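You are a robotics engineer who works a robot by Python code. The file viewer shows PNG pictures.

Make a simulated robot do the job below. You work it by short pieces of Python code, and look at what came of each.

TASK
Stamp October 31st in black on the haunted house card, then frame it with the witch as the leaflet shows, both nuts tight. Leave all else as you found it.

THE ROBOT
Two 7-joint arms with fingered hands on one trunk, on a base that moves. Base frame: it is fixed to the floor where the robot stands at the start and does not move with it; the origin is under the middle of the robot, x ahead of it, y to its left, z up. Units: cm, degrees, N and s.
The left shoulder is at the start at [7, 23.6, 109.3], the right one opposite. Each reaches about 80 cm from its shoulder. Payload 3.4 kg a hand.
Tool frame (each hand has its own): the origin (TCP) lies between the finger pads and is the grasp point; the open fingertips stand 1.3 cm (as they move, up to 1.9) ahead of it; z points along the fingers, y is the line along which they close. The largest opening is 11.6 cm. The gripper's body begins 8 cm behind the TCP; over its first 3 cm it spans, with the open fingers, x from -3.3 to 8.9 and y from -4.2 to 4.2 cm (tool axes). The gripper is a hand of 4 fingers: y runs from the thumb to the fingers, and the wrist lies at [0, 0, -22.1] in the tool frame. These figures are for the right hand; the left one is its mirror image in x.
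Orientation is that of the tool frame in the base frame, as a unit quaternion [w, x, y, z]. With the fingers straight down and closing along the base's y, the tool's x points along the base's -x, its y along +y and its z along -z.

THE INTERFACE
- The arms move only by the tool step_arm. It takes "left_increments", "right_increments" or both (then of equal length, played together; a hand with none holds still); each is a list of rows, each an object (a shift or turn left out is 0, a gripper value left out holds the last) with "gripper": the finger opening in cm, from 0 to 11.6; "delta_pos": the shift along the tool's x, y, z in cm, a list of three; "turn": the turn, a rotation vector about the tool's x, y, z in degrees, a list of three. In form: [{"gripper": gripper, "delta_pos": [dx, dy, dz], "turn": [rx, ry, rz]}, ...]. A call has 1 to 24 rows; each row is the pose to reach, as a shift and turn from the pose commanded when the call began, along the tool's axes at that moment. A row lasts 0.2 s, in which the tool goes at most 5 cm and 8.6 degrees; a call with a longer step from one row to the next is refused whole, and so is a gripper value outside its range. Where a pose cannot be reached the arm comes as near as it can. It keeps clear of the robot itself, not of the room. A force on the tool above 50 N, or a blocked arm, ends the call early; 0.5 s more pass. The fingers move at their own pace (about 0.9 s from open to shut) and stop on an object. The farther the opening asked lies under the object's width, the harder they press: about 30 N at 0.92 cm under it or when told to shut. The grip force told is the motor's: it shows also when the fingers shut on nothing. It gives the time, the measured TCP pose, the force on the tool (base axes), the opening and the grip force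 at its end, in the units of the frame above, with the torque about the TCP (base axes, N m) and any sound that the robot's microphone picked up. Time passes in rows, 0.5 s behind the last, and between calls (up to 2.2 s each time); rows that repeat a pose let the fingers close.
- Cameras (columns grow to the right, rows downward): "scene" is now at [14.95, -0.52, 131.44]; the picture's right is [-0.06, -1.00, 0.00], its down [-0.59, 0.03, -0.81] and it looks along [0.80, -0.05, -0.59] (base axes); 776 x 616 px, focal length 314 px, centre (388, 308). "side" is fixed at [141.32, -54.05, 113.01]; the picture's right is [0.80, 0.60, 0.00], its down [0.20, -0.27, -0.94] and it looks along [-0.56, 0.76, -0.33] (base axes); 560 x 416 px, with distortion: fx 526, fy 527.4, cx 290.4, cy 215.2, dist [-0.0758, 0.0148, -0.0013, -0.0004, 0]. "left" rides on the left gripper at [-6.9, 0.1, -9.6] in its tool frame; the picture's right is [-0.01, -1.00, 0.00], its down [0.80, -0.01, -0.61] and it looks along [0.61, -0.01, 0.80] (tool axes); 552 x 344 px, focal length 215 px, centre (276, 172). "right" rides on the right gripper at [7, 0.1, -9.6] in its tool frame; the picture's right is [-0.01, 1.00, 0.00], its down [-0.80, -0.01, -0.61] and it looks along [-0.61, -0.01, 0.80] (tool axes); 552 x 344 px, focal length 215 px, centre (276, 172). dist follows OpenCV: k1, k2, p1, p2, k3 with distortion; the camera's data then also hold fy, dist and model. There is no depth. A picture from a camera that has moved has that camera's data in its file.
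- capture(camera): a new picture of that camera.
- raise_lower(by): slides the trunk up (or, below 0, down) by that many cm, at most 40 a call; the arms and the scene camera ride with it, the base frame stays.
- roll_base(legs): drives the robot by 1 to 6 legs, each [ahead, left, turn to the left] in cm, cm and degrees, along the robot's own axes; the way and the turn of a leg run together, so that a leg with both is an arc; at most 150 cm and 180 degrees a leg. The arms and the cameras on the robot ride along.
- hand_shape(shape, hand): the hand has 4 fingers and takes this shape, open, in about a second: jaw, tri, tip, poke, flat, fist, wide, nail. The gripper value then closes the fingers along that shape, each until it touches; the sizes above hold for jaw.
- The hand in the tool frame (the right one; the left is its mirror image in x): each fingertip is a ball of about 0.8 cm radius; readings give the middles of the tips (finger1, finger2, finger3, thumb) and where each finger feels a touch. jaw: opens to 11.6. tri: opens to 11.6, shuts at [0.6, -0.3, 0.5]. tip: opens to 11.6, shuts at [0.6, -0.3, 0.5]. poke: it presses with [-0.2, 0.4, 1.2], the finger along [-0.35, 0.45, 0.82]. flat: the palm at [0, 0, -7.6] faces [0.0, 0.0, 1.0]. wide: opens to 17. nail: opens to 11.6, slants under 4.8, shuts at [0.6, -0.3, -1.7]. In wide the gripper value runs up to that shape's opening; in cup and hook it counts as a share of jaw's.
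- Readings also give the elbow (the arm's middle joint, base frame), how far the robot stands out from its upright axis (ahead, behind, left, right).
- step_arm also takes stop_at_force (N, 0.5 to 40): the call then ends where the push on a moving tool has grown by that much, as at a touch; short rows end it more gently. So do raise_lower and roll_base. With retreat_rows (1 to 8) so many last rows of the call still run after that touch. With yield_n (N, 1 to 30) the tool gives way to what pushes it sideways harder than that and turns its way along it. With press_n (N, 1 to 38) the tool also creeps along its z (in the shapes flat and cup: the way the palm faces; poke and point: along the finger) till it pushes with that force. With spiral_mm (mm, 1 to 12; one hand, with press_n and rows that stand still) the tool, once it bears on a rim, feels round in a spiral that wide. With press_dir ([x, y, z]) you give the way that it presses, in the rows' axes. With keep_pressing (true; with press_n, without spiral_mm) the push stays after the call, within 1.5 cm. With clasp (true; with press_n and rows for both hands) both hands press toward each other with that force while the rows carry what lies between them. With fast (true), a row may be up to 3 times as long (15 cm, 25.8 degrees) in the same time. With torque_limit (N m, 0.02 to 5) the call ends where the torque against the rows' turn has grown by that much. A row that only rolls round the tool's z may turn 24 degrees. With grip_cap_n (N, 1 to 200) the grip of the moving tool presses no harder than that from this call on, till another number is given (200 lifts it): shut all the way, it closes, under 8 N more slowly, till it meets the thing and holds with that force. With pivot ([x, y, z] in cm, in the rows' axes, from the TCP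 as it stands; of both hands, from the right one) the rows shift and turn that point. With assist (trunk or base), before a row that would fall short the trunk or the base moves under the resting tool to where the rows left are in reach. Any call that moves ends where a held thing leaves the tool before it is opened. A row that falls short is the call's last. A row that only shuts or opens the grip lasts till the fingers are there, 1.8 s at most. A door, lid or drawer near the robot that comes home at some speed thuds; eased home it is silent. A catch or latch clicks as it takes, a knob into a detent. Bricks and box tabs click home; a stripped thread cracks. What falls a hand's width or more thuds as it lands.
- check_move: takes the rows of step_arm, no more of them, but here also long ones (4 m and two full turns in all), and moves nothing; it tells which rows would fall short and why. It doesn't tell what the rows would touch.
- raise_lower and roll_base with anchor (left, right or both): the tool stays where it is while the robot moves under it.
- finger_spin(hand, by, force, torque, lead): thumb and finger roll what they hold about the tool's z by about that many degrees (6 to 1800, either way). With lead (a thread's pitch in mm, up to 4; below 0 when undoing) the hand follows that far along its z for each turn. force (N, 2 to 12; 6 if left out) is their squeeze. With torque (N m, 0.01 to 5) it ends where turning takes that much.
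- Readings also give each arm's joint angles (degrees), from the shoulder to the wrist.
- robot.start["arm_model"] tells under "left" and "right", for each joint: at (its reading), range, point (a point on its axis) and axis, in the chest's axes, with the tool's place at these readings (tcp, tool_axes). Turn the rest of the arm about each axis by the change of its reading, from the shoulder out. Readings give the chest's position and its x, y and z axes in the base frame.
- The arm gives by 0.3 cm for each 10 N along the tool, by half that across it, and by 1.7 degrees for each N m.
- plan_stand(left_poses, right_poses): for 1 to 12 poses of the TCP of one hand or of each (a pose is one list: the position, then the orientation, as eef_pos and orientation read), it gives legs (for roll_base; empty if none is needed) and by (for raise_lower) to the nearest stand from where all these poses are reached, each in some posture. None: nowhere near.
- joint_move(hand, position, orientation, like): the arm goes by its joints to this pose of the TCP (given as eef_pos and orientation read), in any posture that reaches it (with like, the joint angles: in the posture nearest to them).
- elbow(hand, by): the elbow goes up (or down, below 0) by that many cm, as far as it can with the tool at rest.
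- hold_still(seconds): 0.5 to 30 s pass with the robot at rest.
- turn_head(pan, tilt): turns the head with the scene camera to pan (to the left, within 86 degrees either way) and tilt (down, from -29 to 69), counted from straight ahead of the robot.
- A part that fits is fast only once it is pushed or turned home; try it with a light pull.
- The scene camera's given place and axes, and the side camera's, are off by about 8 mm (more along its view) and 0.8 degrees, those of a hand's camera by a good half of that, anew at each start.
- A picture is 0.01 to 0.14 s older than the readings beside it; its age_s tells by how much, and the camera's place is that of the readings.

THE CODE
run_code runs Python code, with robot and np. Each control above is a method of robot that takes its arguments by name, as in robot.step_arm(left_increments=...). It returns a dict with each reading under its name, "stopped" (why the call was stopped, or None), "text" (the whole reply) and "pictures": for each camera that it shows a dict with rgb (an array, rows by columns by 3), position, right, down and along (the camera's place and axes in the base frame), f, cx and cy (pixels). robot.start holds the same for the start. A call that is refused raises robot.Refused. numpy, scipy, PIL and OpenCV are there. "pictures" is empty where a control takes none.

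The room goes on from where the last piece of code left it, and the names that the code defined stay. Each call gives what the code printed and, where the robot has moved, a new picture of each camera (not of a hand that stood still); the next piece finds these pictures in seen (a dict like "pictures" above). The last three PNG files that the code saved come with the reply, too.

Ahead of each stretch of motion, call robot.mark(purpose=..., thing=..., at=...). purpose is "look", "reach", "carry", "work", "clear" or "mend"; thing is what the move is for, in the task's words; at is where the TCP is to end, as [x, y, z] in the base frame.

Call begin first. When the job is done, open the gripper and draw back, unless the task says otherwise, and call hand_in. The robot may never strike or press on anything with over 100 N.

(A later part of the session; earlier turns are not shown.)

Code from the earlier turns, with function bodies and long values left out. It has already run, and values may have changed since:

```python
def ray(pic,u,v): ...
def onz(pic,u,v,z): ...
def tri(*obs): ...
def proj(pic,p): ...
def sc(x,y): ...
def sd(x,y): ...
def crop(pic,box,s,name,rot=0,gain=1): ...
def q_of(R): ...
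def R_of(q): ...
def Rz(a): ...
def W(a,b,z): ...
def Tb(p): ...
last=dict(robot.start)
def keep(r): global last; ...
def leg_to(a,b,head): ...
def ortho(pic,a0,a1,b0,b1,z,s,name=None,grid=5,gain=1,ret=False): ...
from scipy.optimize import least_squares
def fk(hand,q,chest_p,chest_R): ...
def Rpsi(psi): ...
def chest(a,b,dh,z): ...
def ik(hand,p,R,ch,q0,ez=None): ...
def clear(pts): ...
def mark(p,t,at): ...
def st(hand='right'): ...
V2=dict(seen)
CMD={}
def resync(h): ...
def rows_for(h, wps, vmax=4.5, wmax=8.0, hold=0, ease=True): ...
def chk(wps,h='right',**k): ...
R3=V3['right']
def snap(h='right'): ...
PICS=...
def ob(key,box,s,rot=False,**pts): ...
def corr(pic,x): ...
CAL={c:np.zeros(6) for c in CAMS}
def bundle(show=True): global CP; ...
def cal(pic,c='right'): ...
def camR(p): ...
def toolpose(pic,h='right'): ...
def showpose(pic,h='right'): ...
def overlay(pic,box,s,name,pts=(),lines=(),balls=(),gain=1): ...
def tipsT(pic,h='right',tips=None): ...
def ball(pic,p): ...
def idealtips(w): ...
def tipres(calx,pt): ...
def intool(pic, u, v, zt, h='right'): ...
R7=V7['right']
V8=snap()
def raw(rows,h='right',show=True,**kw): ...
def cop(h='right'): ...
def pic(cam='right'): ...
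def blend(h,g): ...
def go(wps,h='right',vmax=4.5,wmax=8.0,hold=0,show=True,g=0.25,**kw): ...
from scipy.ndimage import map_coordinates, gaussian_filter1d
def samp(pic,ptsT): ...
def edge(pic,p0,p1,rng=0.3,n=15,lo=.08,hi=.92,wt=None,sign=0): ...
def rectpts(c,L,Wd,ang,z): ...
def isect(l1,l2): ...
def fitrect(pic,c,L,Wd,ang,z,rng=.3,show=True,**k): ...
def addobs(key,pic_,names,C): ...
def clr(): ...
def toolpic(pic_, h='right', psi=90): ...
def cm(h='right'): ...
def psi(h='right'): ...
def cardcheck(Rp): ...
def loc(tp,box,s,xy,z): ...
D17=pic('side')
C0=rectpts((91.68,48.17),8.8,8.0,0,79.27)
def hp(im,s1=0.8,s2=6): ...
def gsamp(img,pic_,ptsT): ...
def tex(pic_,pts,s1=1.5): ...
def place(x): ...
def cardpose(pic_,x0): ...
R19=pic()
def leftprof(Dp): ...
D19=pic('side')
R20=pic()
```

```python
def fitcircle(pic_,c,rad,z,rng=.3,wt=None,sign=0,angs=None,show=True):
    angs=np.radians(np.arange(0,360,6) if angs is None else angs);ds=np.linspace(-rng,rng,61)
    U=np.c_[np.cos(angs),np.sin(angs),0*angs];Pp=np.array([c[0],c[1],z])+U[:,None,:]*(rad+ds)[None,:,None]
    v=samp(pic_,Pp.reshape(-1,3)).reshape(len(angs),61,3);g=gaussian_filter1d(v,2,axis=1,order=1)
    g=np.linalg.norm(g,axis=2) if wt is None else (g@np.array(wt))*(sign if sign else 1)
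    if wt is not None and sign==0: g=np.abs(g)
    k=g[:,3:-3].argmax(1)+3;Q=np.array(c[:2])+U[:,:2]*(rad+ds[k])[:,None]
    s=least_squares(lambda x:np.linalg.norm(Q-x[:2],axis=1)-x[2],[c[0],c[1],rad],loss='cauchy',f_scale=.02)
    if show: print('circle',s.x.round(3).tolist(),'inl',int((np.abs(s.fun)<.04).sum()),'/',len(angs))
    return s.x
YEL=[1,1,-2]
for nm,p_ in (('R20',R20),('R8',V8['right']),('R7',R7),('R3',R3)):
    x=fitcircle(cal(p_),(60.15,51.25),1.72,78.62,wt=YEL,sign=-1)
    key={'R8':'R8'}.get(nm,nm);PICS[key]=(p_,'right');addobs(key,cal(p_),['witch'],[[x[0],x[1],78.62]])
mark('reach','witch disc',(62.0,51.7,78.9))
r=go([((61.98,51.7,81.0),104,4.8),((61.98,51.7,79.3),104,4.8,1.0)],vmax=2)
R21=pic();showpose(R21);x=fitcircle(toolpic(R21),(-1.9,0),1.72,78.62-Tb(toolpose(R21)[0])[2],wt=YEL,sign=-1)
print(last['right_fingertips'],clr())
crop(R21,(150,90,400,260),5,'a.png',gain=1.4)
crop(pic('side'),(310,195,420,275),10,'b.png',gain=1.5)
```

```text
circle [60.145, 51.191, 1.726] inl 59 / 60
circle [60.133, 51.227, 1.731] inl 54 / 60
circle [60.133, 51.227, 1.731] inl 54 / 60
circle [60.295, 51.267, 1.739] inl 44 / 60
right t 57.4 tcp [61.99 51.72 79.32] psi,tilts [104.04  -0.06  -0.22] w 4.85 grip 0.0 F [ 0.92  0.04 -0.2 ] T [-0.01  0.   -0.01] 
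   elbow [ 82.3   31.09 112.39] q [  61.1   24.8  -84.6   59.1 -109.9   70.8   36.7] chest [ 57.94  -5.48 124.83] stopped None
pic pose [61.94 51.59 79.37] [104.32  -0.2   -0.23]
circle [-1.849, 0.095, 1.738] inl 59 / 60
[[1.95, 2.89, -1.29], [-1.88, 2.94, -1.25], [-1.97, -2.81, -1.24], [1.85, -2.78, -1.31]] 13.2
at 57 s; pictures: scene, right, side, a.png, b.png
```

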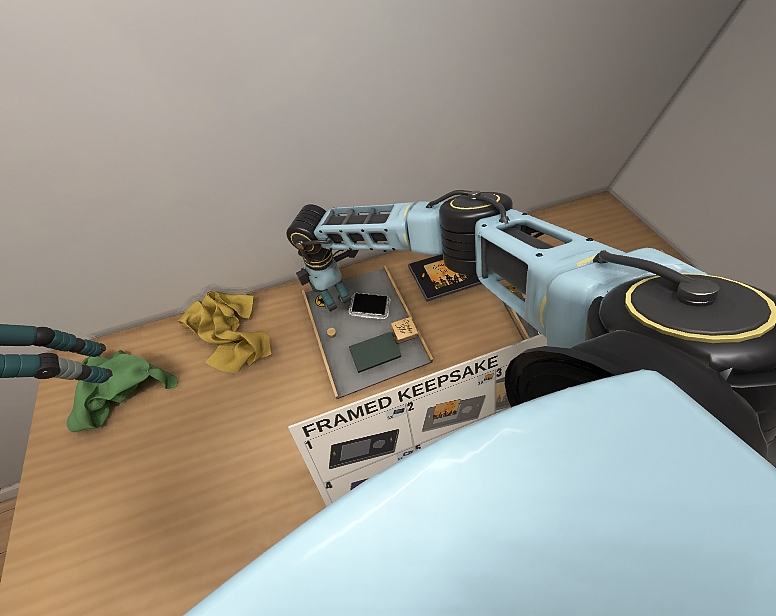

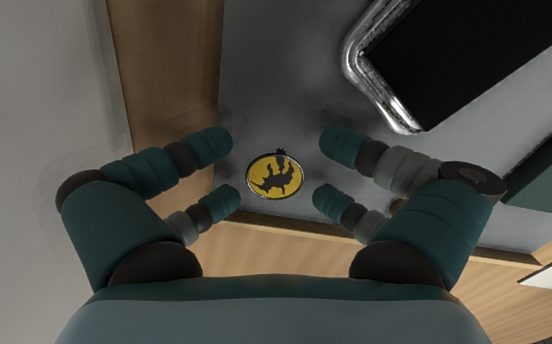

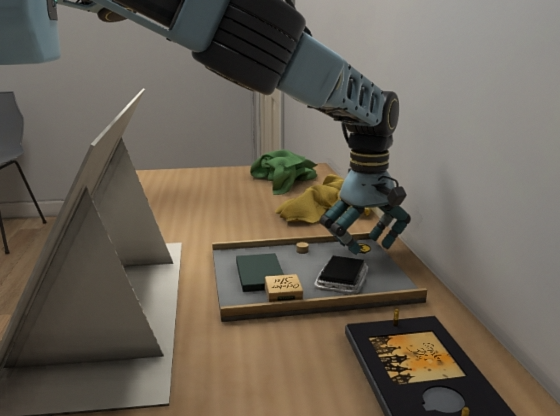

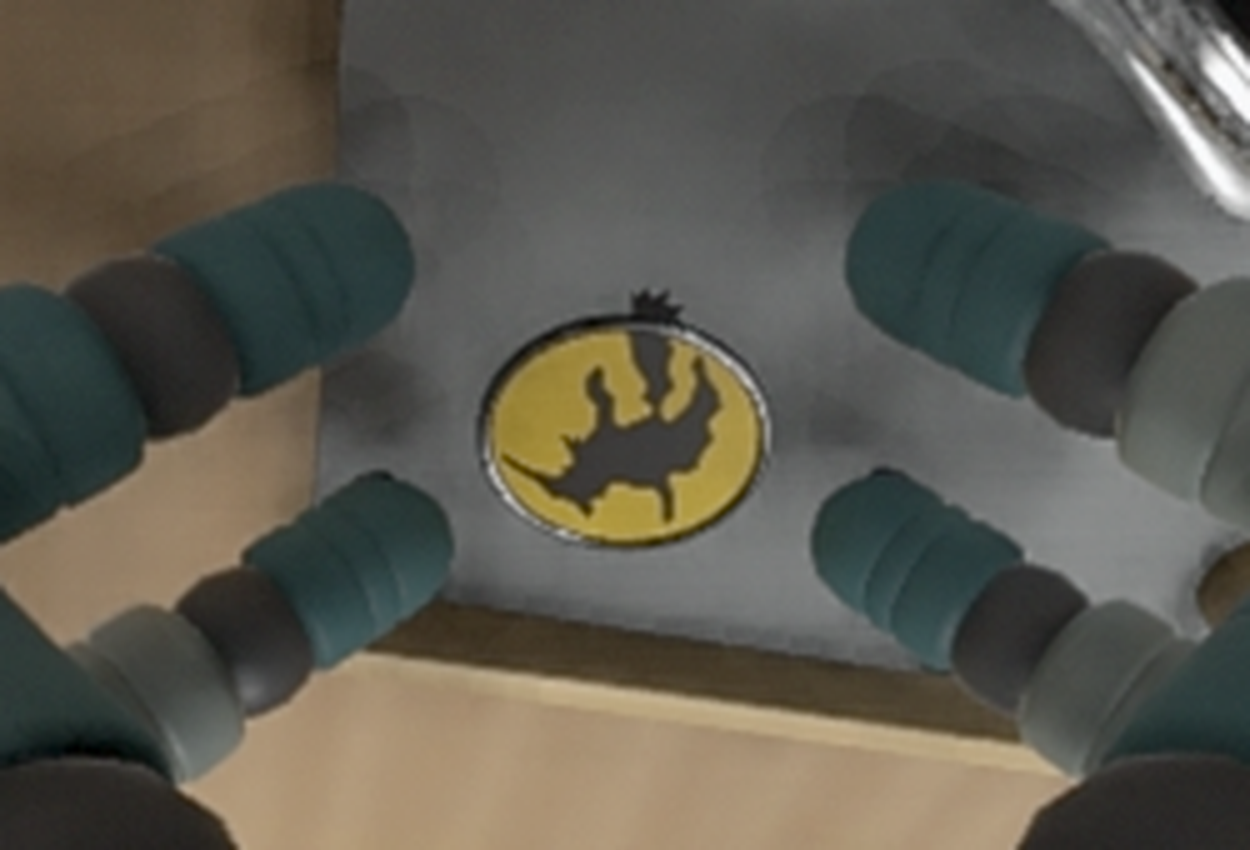

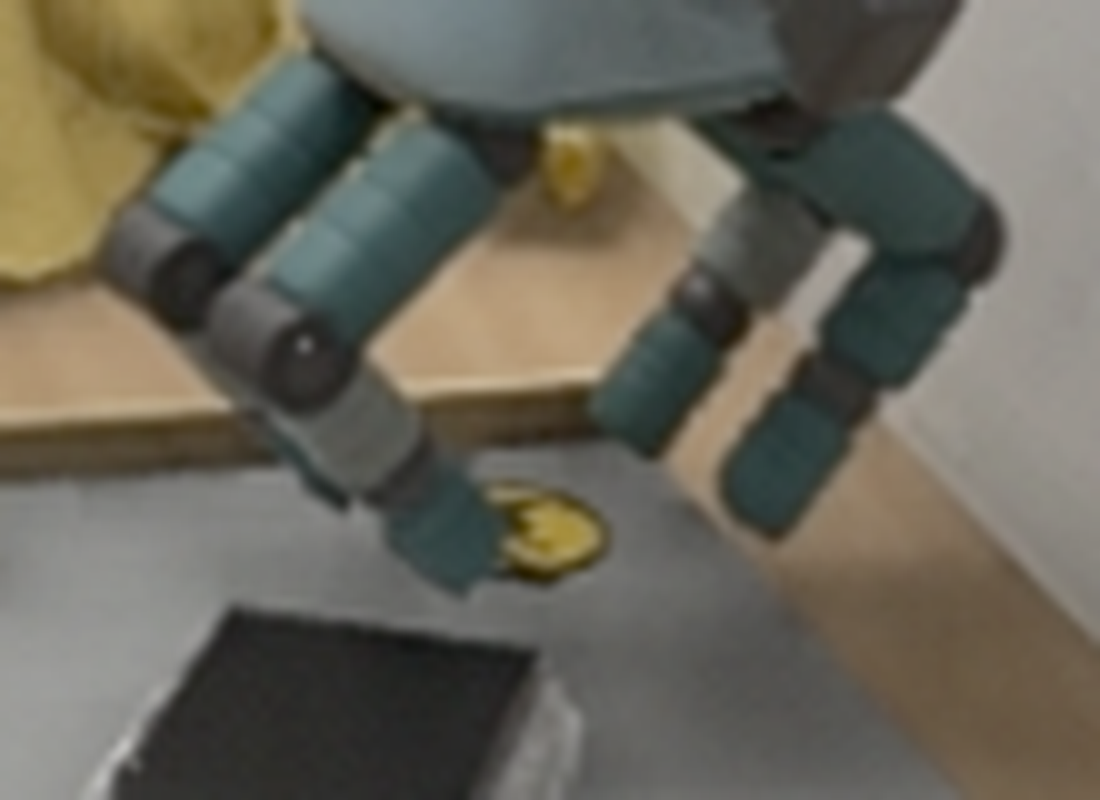

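```python
r=raw([dict(gripper=4.0,delta_pos=[0.05,-0.08,0.2])]+[dict(gripper=4.0,delta_pos=[0.05,-0.08,0.2])]*7,press_n=3)
print(last['right_fingertips'])
R22=pic();showpose(R22);x=fitcircle(toolpic(R22),(-1.9,0),1.72,78.62-Tb(toolpose(R22)[0])[2],wt=YEL,sign=-1)
crop(R22,(150,90,400,260),5,'a.png',gain=1.4)
```

```text
right t 59.3 tcp [61.88 51.77 78.58] psi,tilts [104.15  -0.17  -0.19] w 3.98 grip 0.0 F [0.67 1.04 0.1 ] T [-0.01  0.01  0.  ] 
   elbow [ 81.71  31.17 112.18] q [  60.5   23.9  -84.7   57.3 -109.9   69.8   35.8] chest [ 57.94  -5.48 124.83] stopped None
  extra {'right_mean force': [0.01, 0.03, -0.04]}
[[1.89, 2.7, -1.64], [-1.91, 2.61, -1.62], [-1.96, -2.56, -1.58], [1.85, -2.58, -1.5]]
pic pose [62.05 51.54 78.65] [104.36  -0.23  -0.22]
circle [-1.945, 0.037, 1.744] inl 57 / 60
at 59 s; pictures: scene, right, side, a.png
```

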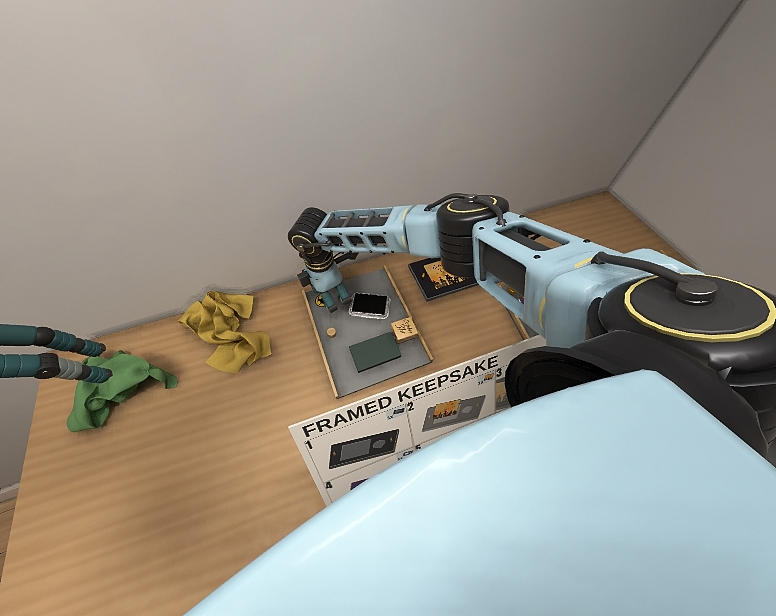

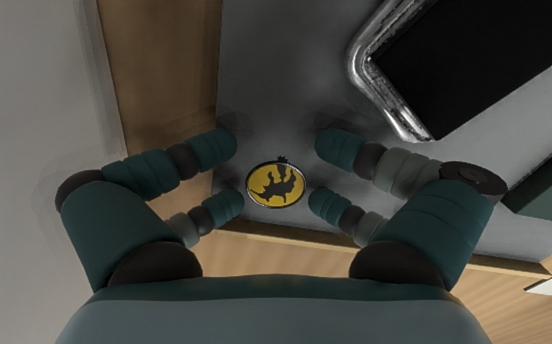

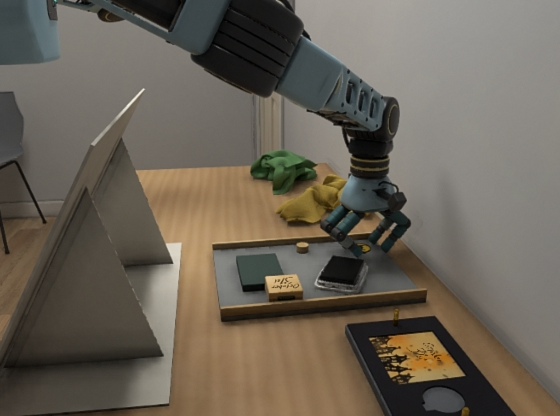

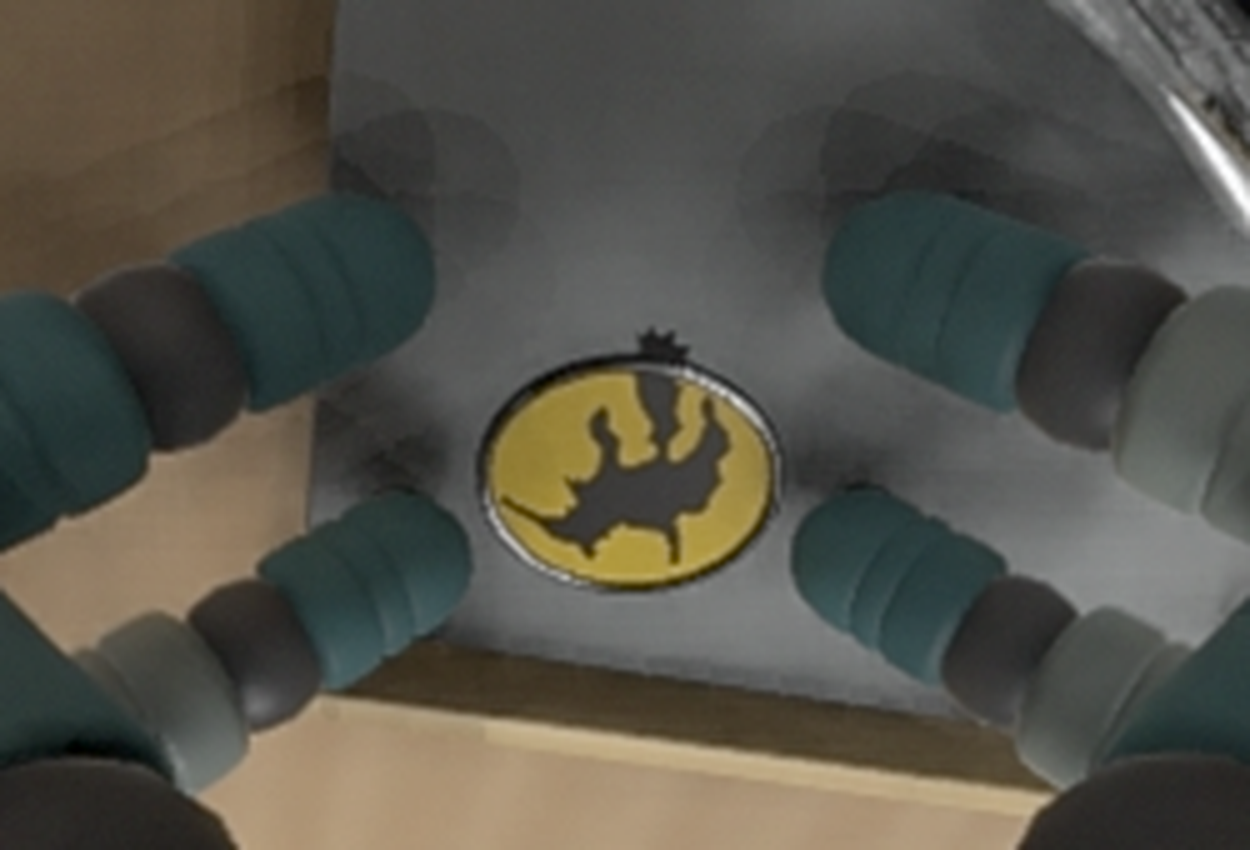

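```python
r=raw([dict(gripper=4.0,delta_pos=[0,0,0.25])]*8,press_n=3)
print(last['right_fingertips'])
R23=pic();showpose(R23);x=fitcircle(toolpic(R23),(-1.9,0),1.72,78.62-Tb(toolpose(R23)[0])[2],wt=YEL,sign=-1)
```

```text
right t 61.3 tcp [61.84 51.68 78.22] psi,tilts [104.15  -0.06  -0.22] w 4.0 grip 0.0 F [ 1.54 -0.34  4.5 ] T [-0.05 -0.01  0.03] 
   elbow [ 81.39  31.02 112.22] q [  60.2   23.2  -84.7   55.9 -109.9   69.3   35.1] chest [ 57.97  -5.53 124.83] stopped None
  extra {'right_mean force': [0.41, -0.66, 3.04], 'right_touch': [[1.74, 2.59, -0.59], [-1.97, 2.49, -0.64], [-2.01, -2.43, -0.62], None]}
[[1.89, 2.7, -1.64], [-1.91, 2.61, -1.62], [-1.96, -2.56, -1.58], [1.87, -2.61, -1.54]]
pic pose [62.05 51.66 78.14] [104.45  -0.29  -0.18]
circle [-1.869, 0.008, 1.728] inl 57 / 60
at 61 s; pictures: scene, right, side
```

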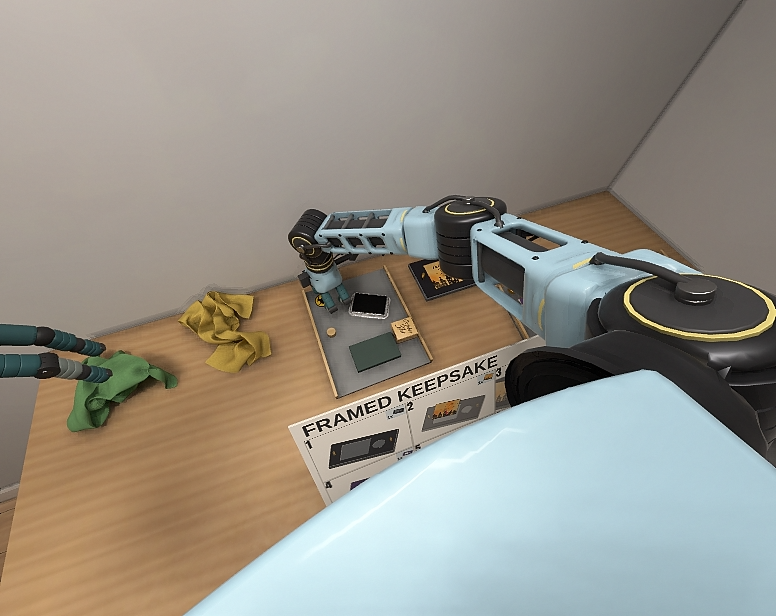

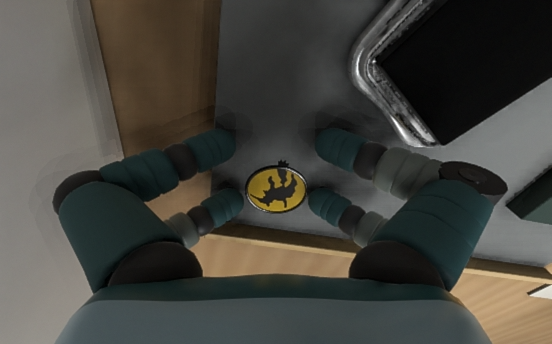

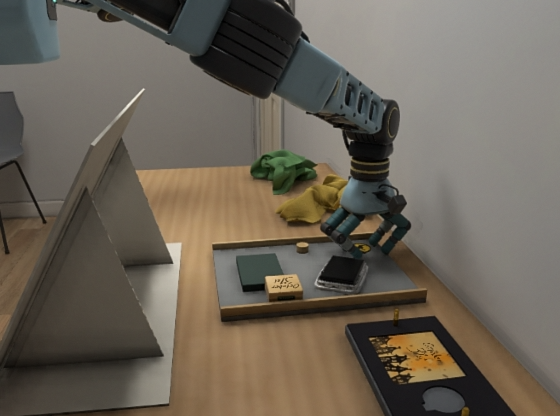

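```python
r=raw([dict(gripper=0.0)]*3,press_n=3,grip_cap_n=5)
print(last['right_fingertips'])
R24=pic();crop(R24,(150,90,400,260),5,'a.png',gain=1.4)
```

```text
right t 62.6 tcp [61.93 51.72 78.12] psi,tilts [104.15  -0.17  -0.19] w 1.44 grip 0.0 F [-0.8  -0.61  0.  ] T [ 0.01  0.04 -0.01] 
   elbow [ 81.75  30.89 111.97] q [  60.2   23.3  -84.8   56.1 -110.    69.3   35.3] chest [ 57.94  -5.48 124.83] stopped None
  extra {'right_mean force': [0.02, 0.14, 1.02], 'right_touch': [None, [-1.77, 1.92, -0.86], [-1.78, -1.92, -0.78], None]}
[[1.92, 1.37, -1.67], [-1.84, 2.09, -1.68], [-1.91, -2.12, -1.64], [1.92, -1.25, -1.71]]
at 63 s; pictures: scene, right, side, a.png
```

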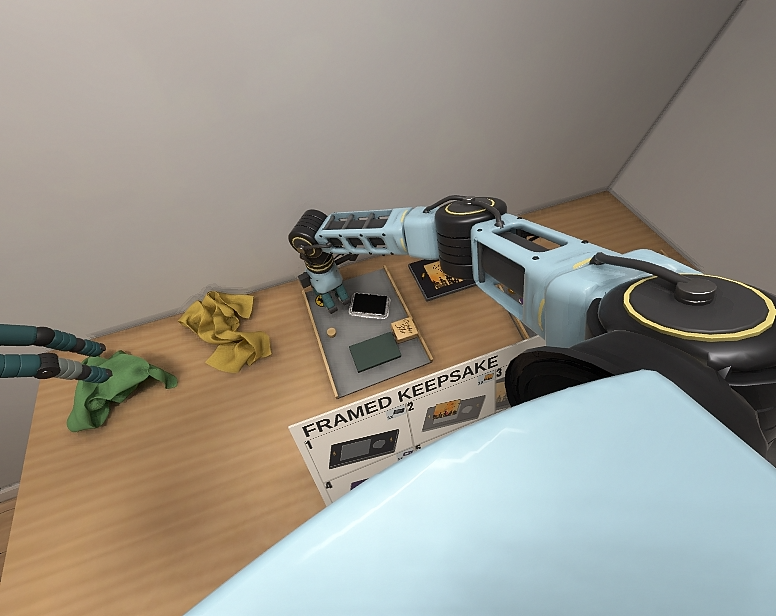

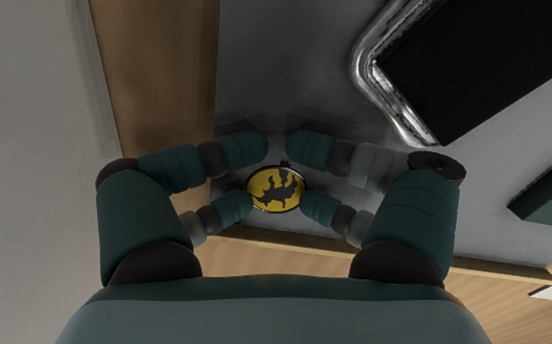

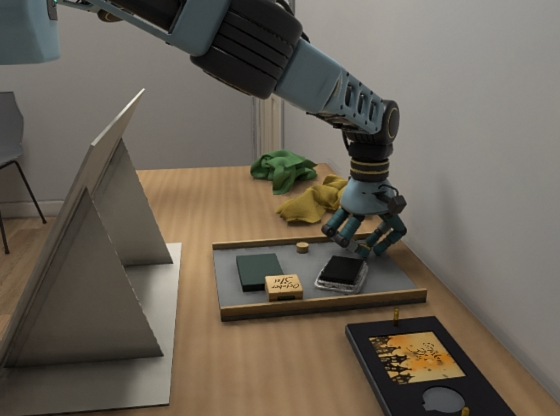

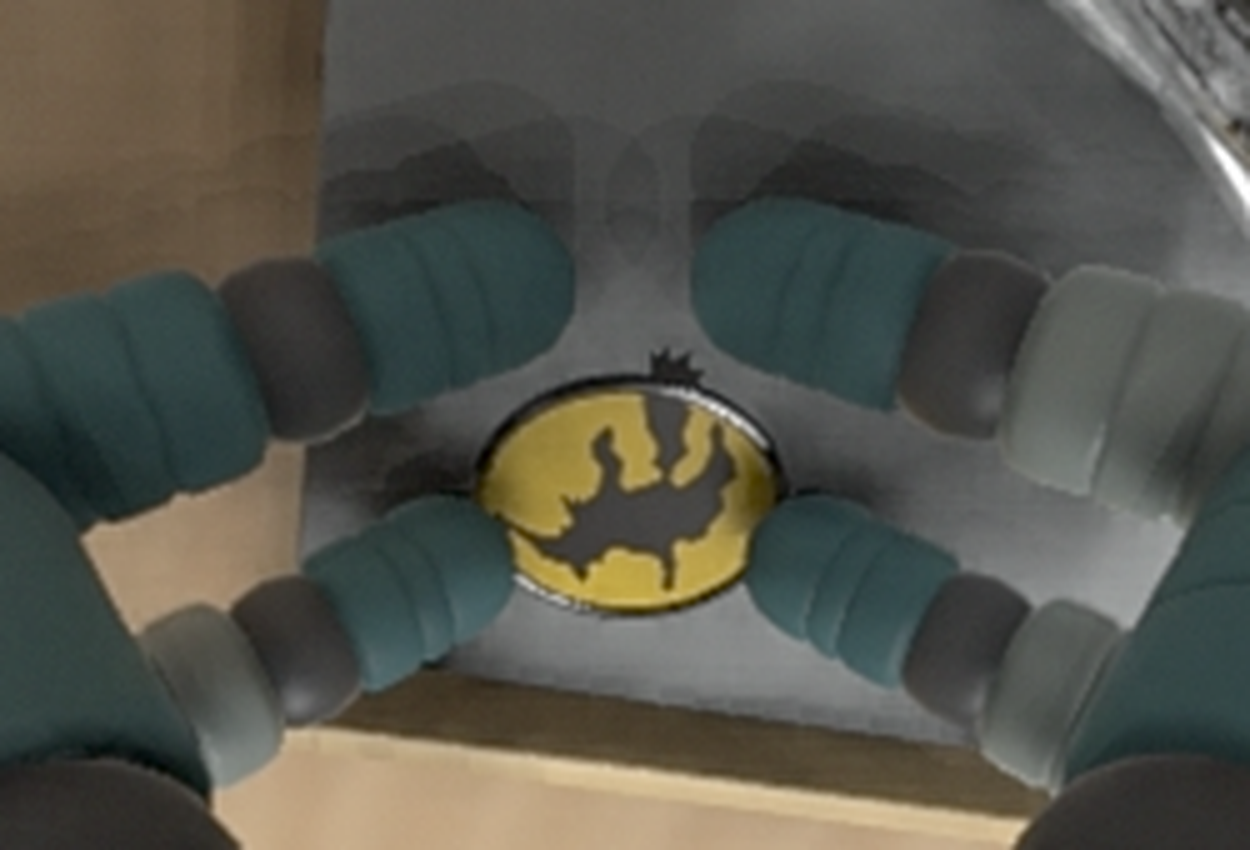

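```python
r=raw([dict(gripper=0.0)]*2)
print(last['right_fingertips'])
R25=pic();crop(R25,(150,90,400,260),5,'a.png',gain=1.4)
```

```text
right t 63.7 tcp [61.92 51.71 78.11] psi,tilts [104.15  -0.17  -0.19] w 0.67 grip 4.7 F [1.07 0.17 0.1 ] T [ 0.03 -0.   -0.03] 
   elbow [ 81.75  30.89 111.97] q [  60.2   23.3  -84.8   56.1 -110.    69.3   35.3] chest [ 57.94  -5.48 124.83] stopped None
  extra {'right_mean force': [0.28, 0.16, -0.07], 'right_touch': [None, [-1.78, 1.88, -0.76], [-1.7, -1.96, -0.85], None]}
[[1.89, 0.68, -1.79], [-1.84, 2.09, -1.68], [-1.91, -2.12, -1.64], [1.91, -0.59, -1.84]]
at 64 s; pictures: scene, right, side, a.png
```

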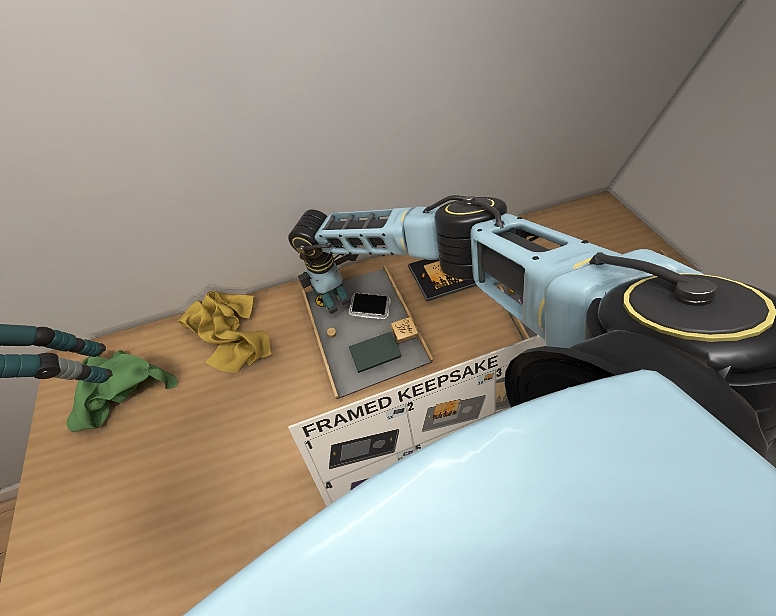

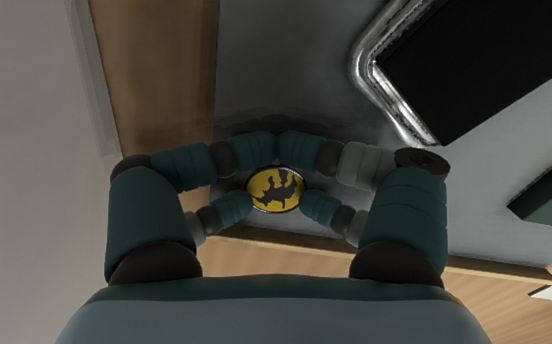

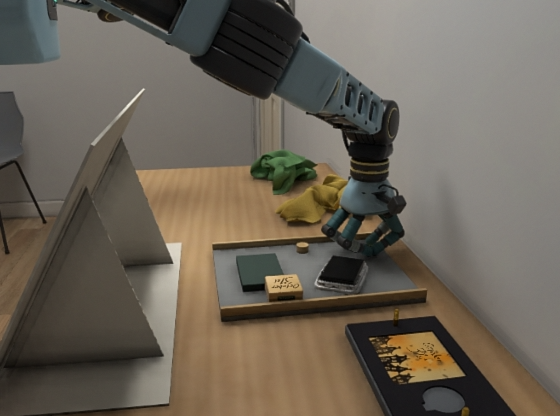

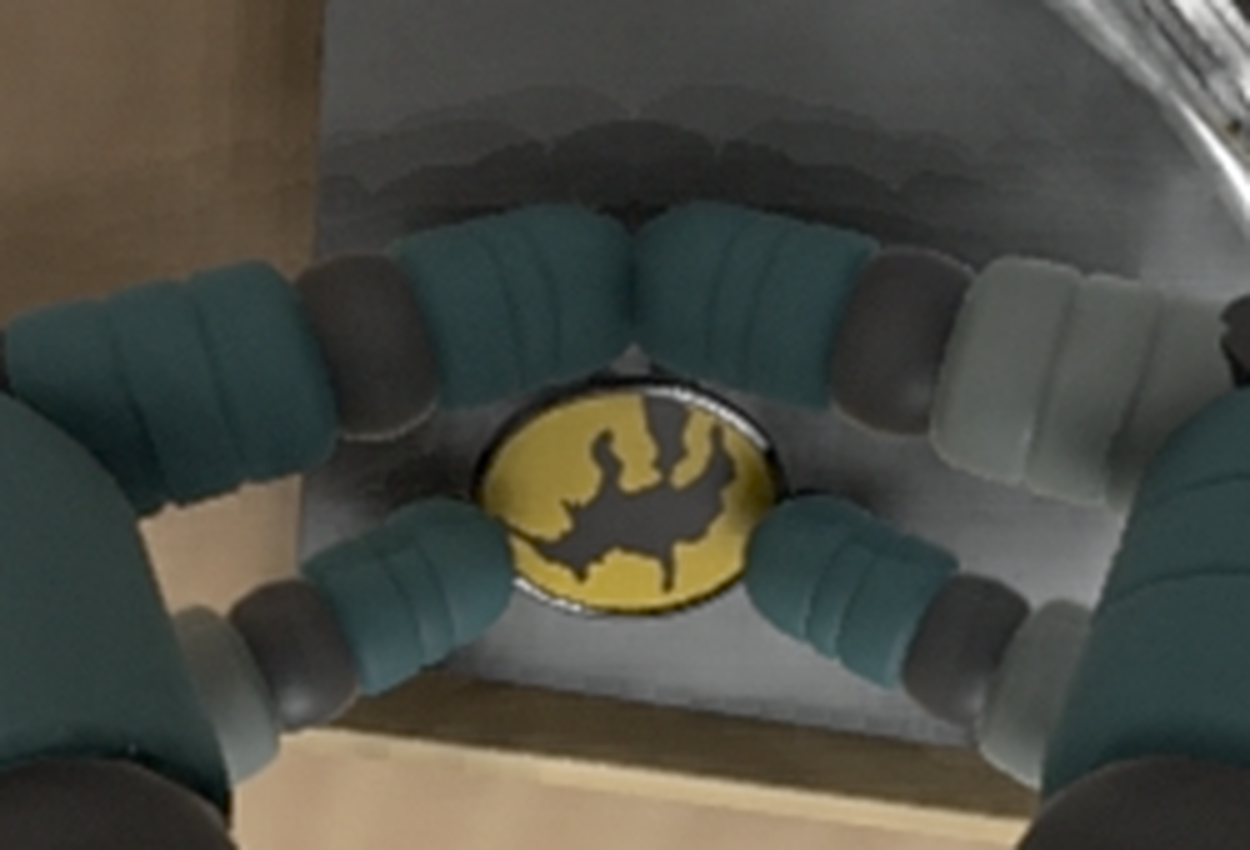

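```python
mark('carry','witch disc to the round pocket',(100.0,46.5,80))
r=raw([dict(delta_pos=[0,0,-z]) for z in (0.4,1.2,2.0,2.8)])
print(last['right_fingertips'])
R26=pic();crop(R26,(150,90,400,260),5,'a.png',gain=1.4)
crop(pic('side'),(310,195,420,275),10,'b.png',gain=1.5)
```

```text
right t 65.3 tcp [62.04 51.61 80.74] psi,tilts [104.15  -0.17  -0.19] w 0.67 grip 4.6 F [-0.48  0.51 -0.5 ] T [ 0.03  0.01 -0.01] 
   elbow [ 82.66  31.26 113.14] q [  62.3   26.3  -84.2   62.  -109.6   72.6   37.7] chest [ 57.95  -5.48 124.83] stopped None
  extra {'right_touch': [None, [-1.85, 1.89, -0.78], [-1.78, -1.98, -0.87], None]}
[[1.89, 0.68, -1.79], [-1.84, 2.09, -1.68], [-1.91, -2.12, -1.64], [1.91, -0.59, -1.84]]
at 66 s; pictures: scene, right, side, a.png, b.png
```

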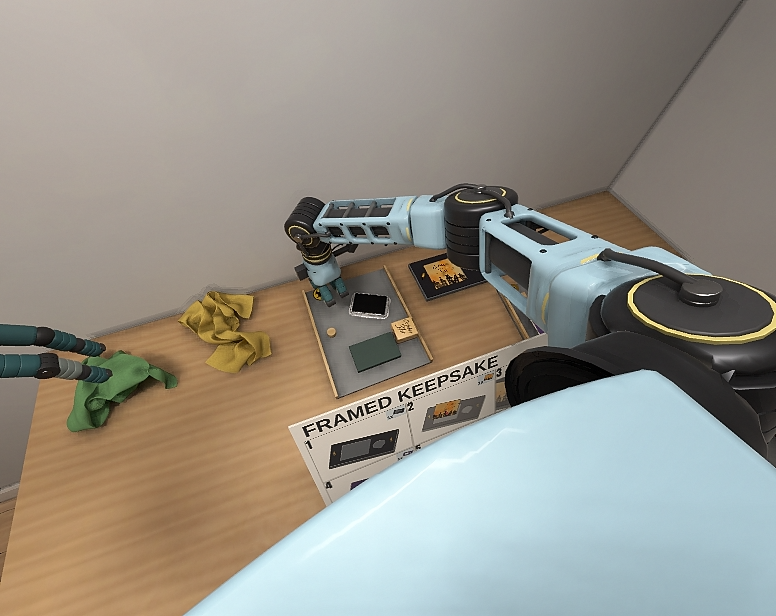

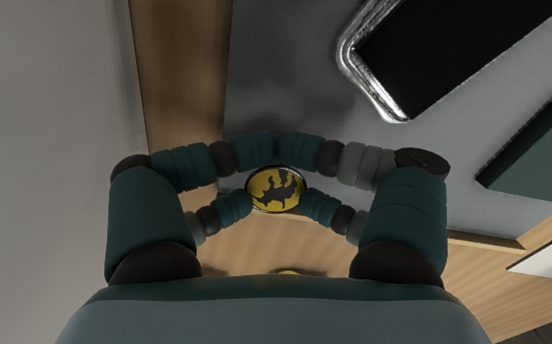

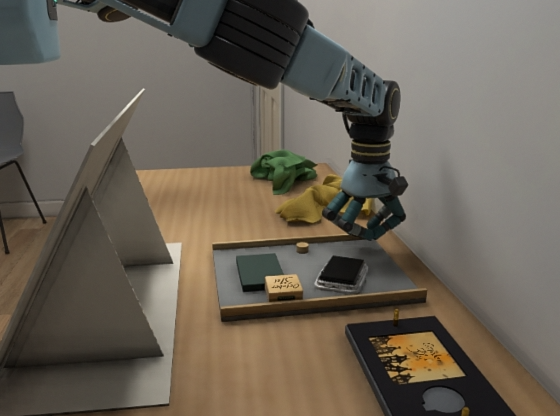

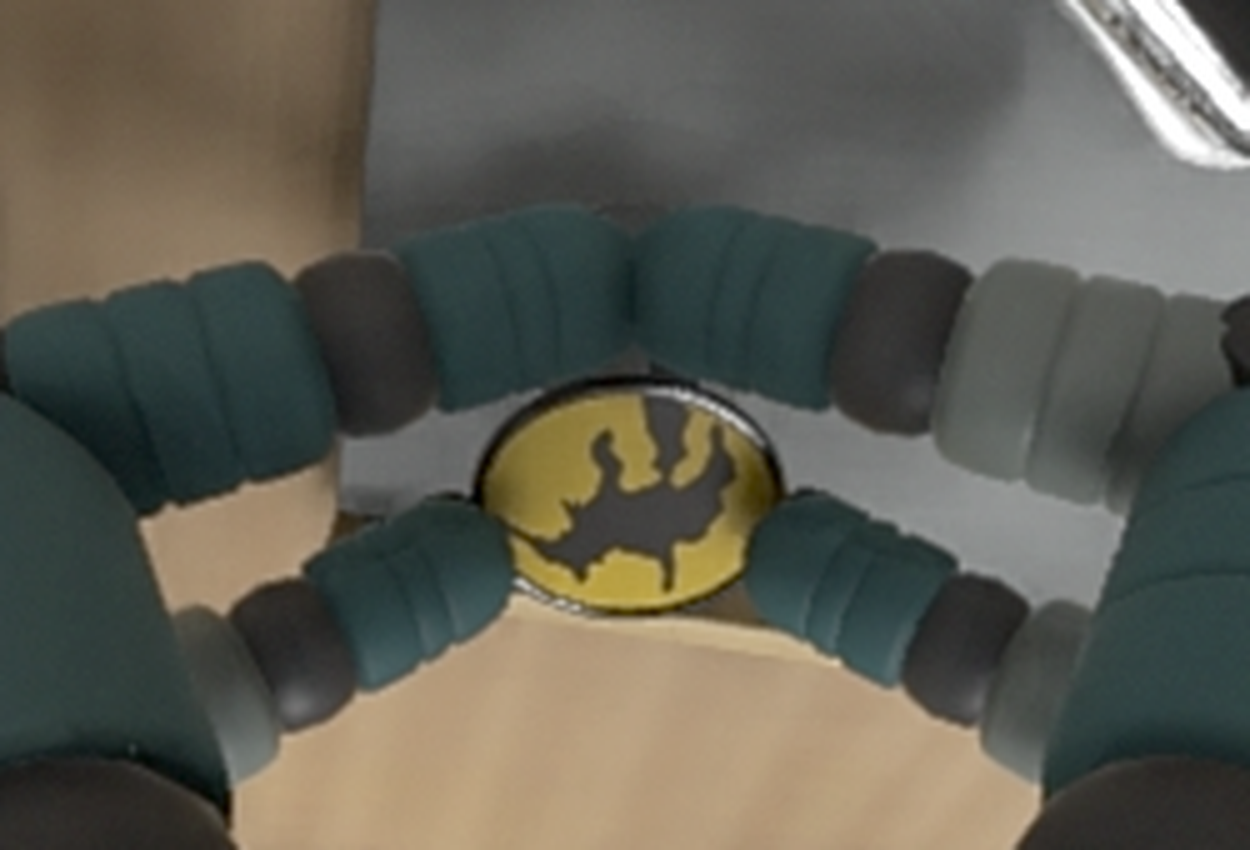

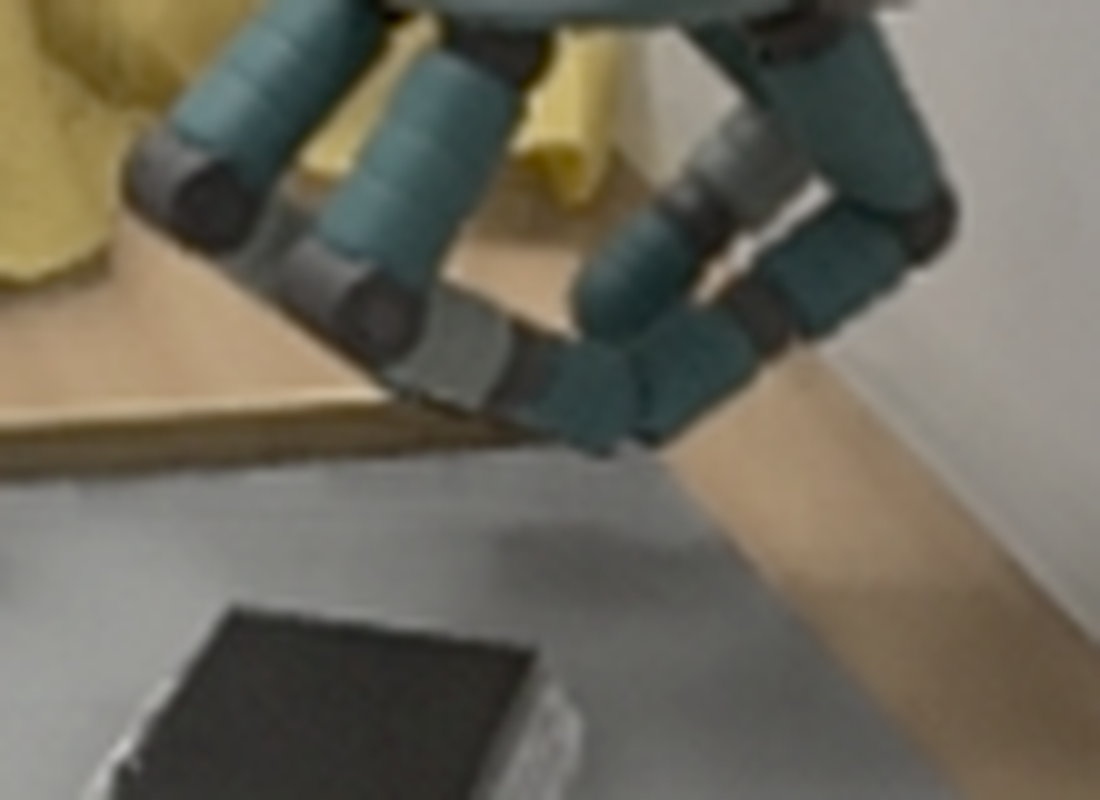

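```python
tp=toolpic(R24);zd=0.5
x=fitcircle(tp,(-1.9,0),1.72,zd,wt=YEL,sign=-1)
for xy in [(650,368),(703,378),(655,348),(695,352),(643,398),(689,402)]: 
    q=loc(tp,(150,90),5,xy,zd);print(q,np.degrees(np.arctan2(q[1]-x[1],q[0]-x[0])).round(1),np.hypot(q[1]-x[1],q[0]-x[0]).round(2))
x=fitcircle(toolpic(R26),(-1.9,0),1.72,zd,wt=YEL,sign=-1)
CMD['right']=[W(62.0,51.68,80.8),Rpsi(104.2),0.0]
r=go([((64,51.2,84),100,None,2.5),((94.5,47.5,84),30,None,3.5)],wmax=7)
print(clr());R27=pic();showpose(R27)
ortho(cal(R27),95.5,105.5,43,53,79.27,90,'a.png',grid=1,gain=1.6)
```

```text
circle [-1.843, 0.05, 1.74] inl 45 / 60
[ 0.22 -0.2   0.5 ] -6.8 2.07
[ 0.08 -0.78  0.5 ] -23.4 2.09
[ 0.48 -0.25  0.5 ] -7.4 2.34
[ 0.42 -0.68  0.5 ] -17.9 2.38
[-0.19 -0.12  0.5 ] -5.9 1.66
[-0.25 -0.63  0.5 ] -23.2 1.73
circle [-1.864, 0.047, 1.737] inl 45 / 60
right t 71.0 tcp [94.37 47.29 84.05] psi,tilts [30.09 -0.02 -0.16] w 0.67 grip 5.0 F [ 0.55 -0.59 -0.1 ] T [ 0.    0.   -0.01] 
   elbow [102.45  20.5  119.19] q [ 49.8  75.5 -74.6  83.7 -97.4  65.3  82.7] chest [ 58.1   -5.52 124.78] stopped None
  extra {'right_touch': [None, [-1.87, 1.88, -0.79], [-1.82, -1.86, -0.75], None]}
15.7
pic pose [94.37 47.36 84.06] [30.12 -0.04 -0.02]
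at 71 s; pictures: scene, right, side, a.png
```

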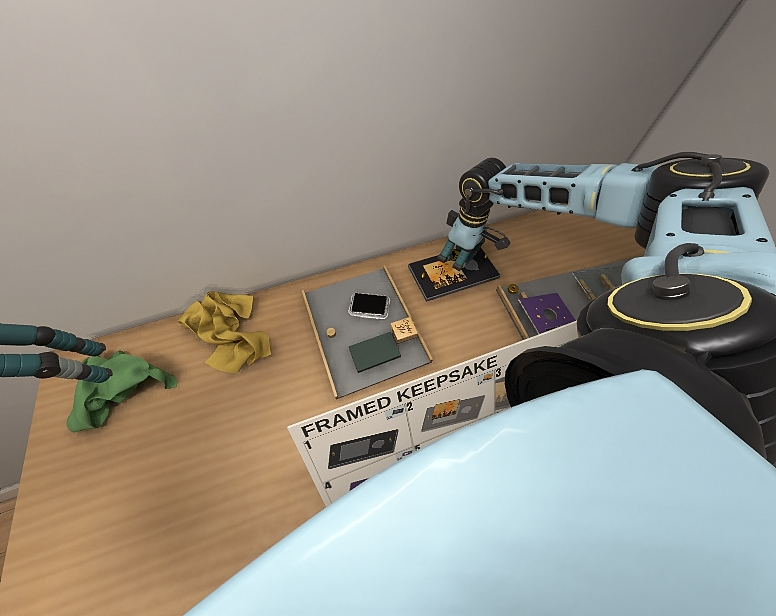

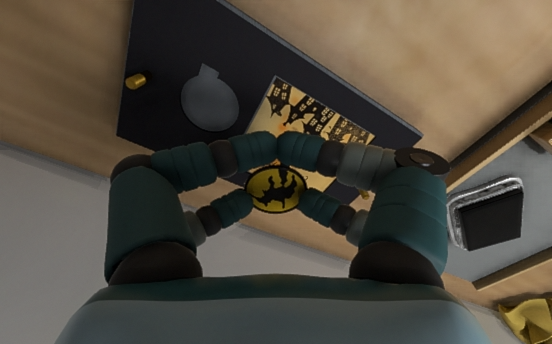

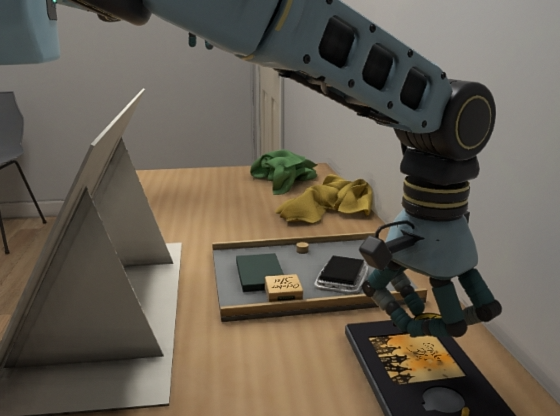

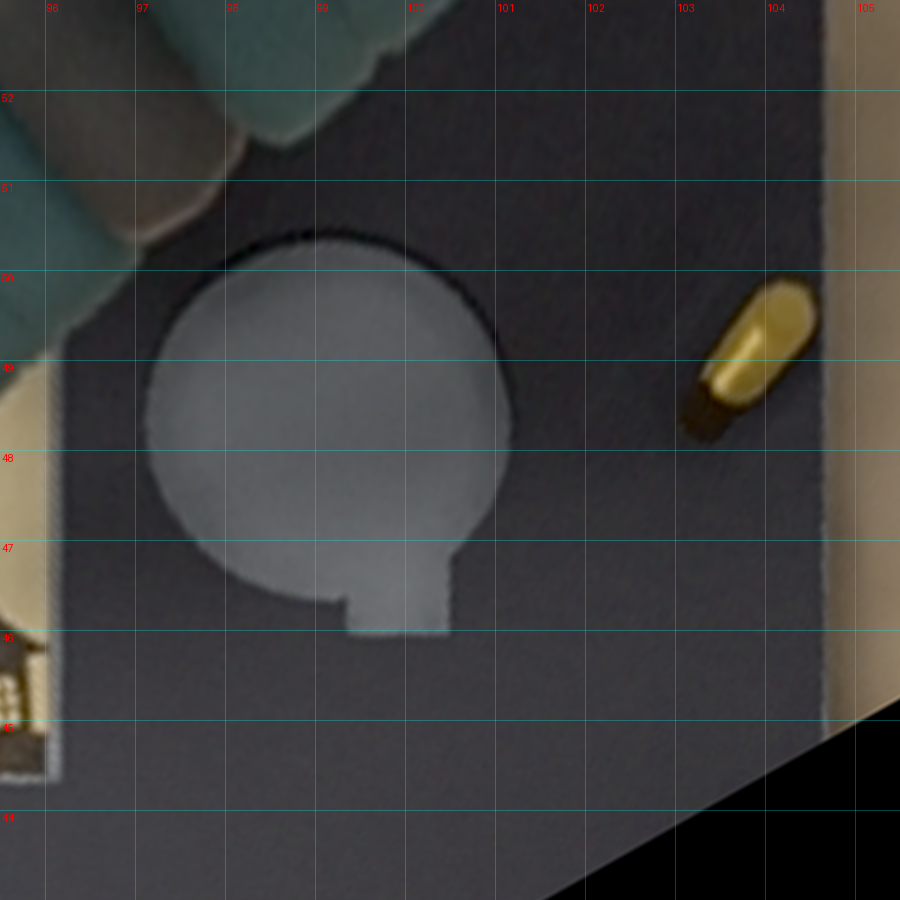

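```python
PICS['R27']=(R27,'right')
x=fitcircle(cal(R27),(99.15,48.35),2.03,79.27,angs=np.r_[np.arange(-40,250,5)])
r=go([((100.12,46.7,83),33,None,2.5),((100.12,46.7,79.6),33,None,1.0)])
R28=pic();showpose(R28);crop(R28,(200,120,350,240),9,'a.png',gain=2)
crop(pic('side'),(380,330,520,416),8,'b.png',gain=1.6)
```

```text
circle [99.15, 48.307, 2.01] inl 58 / 58
right t 75.2 tcp [100.26  46.66  79.65] psi,tilts [32.86  0.25  0.06] w 0.67 grip 4.9 F [-0.2   0.36  0.4 ] T [-0.02 -0.03  0.02] 
   elbow [102.37  20.23 117.91] q [ 44.4  74.  -75.3  71.  -91.7  58.2  67.2] chest [ 58.13  -5.53 124.78] stopped None
  extra {'right_touch': [None, [-1.86, 1.87, -0.83], [-1.68, -1.97, -0.81], None]}
pic pose [100.14  46.55  79.7 ] [33.1   0.09  0.23]
at 76 s; pictures: scene, right, side, a.png, b.png
```

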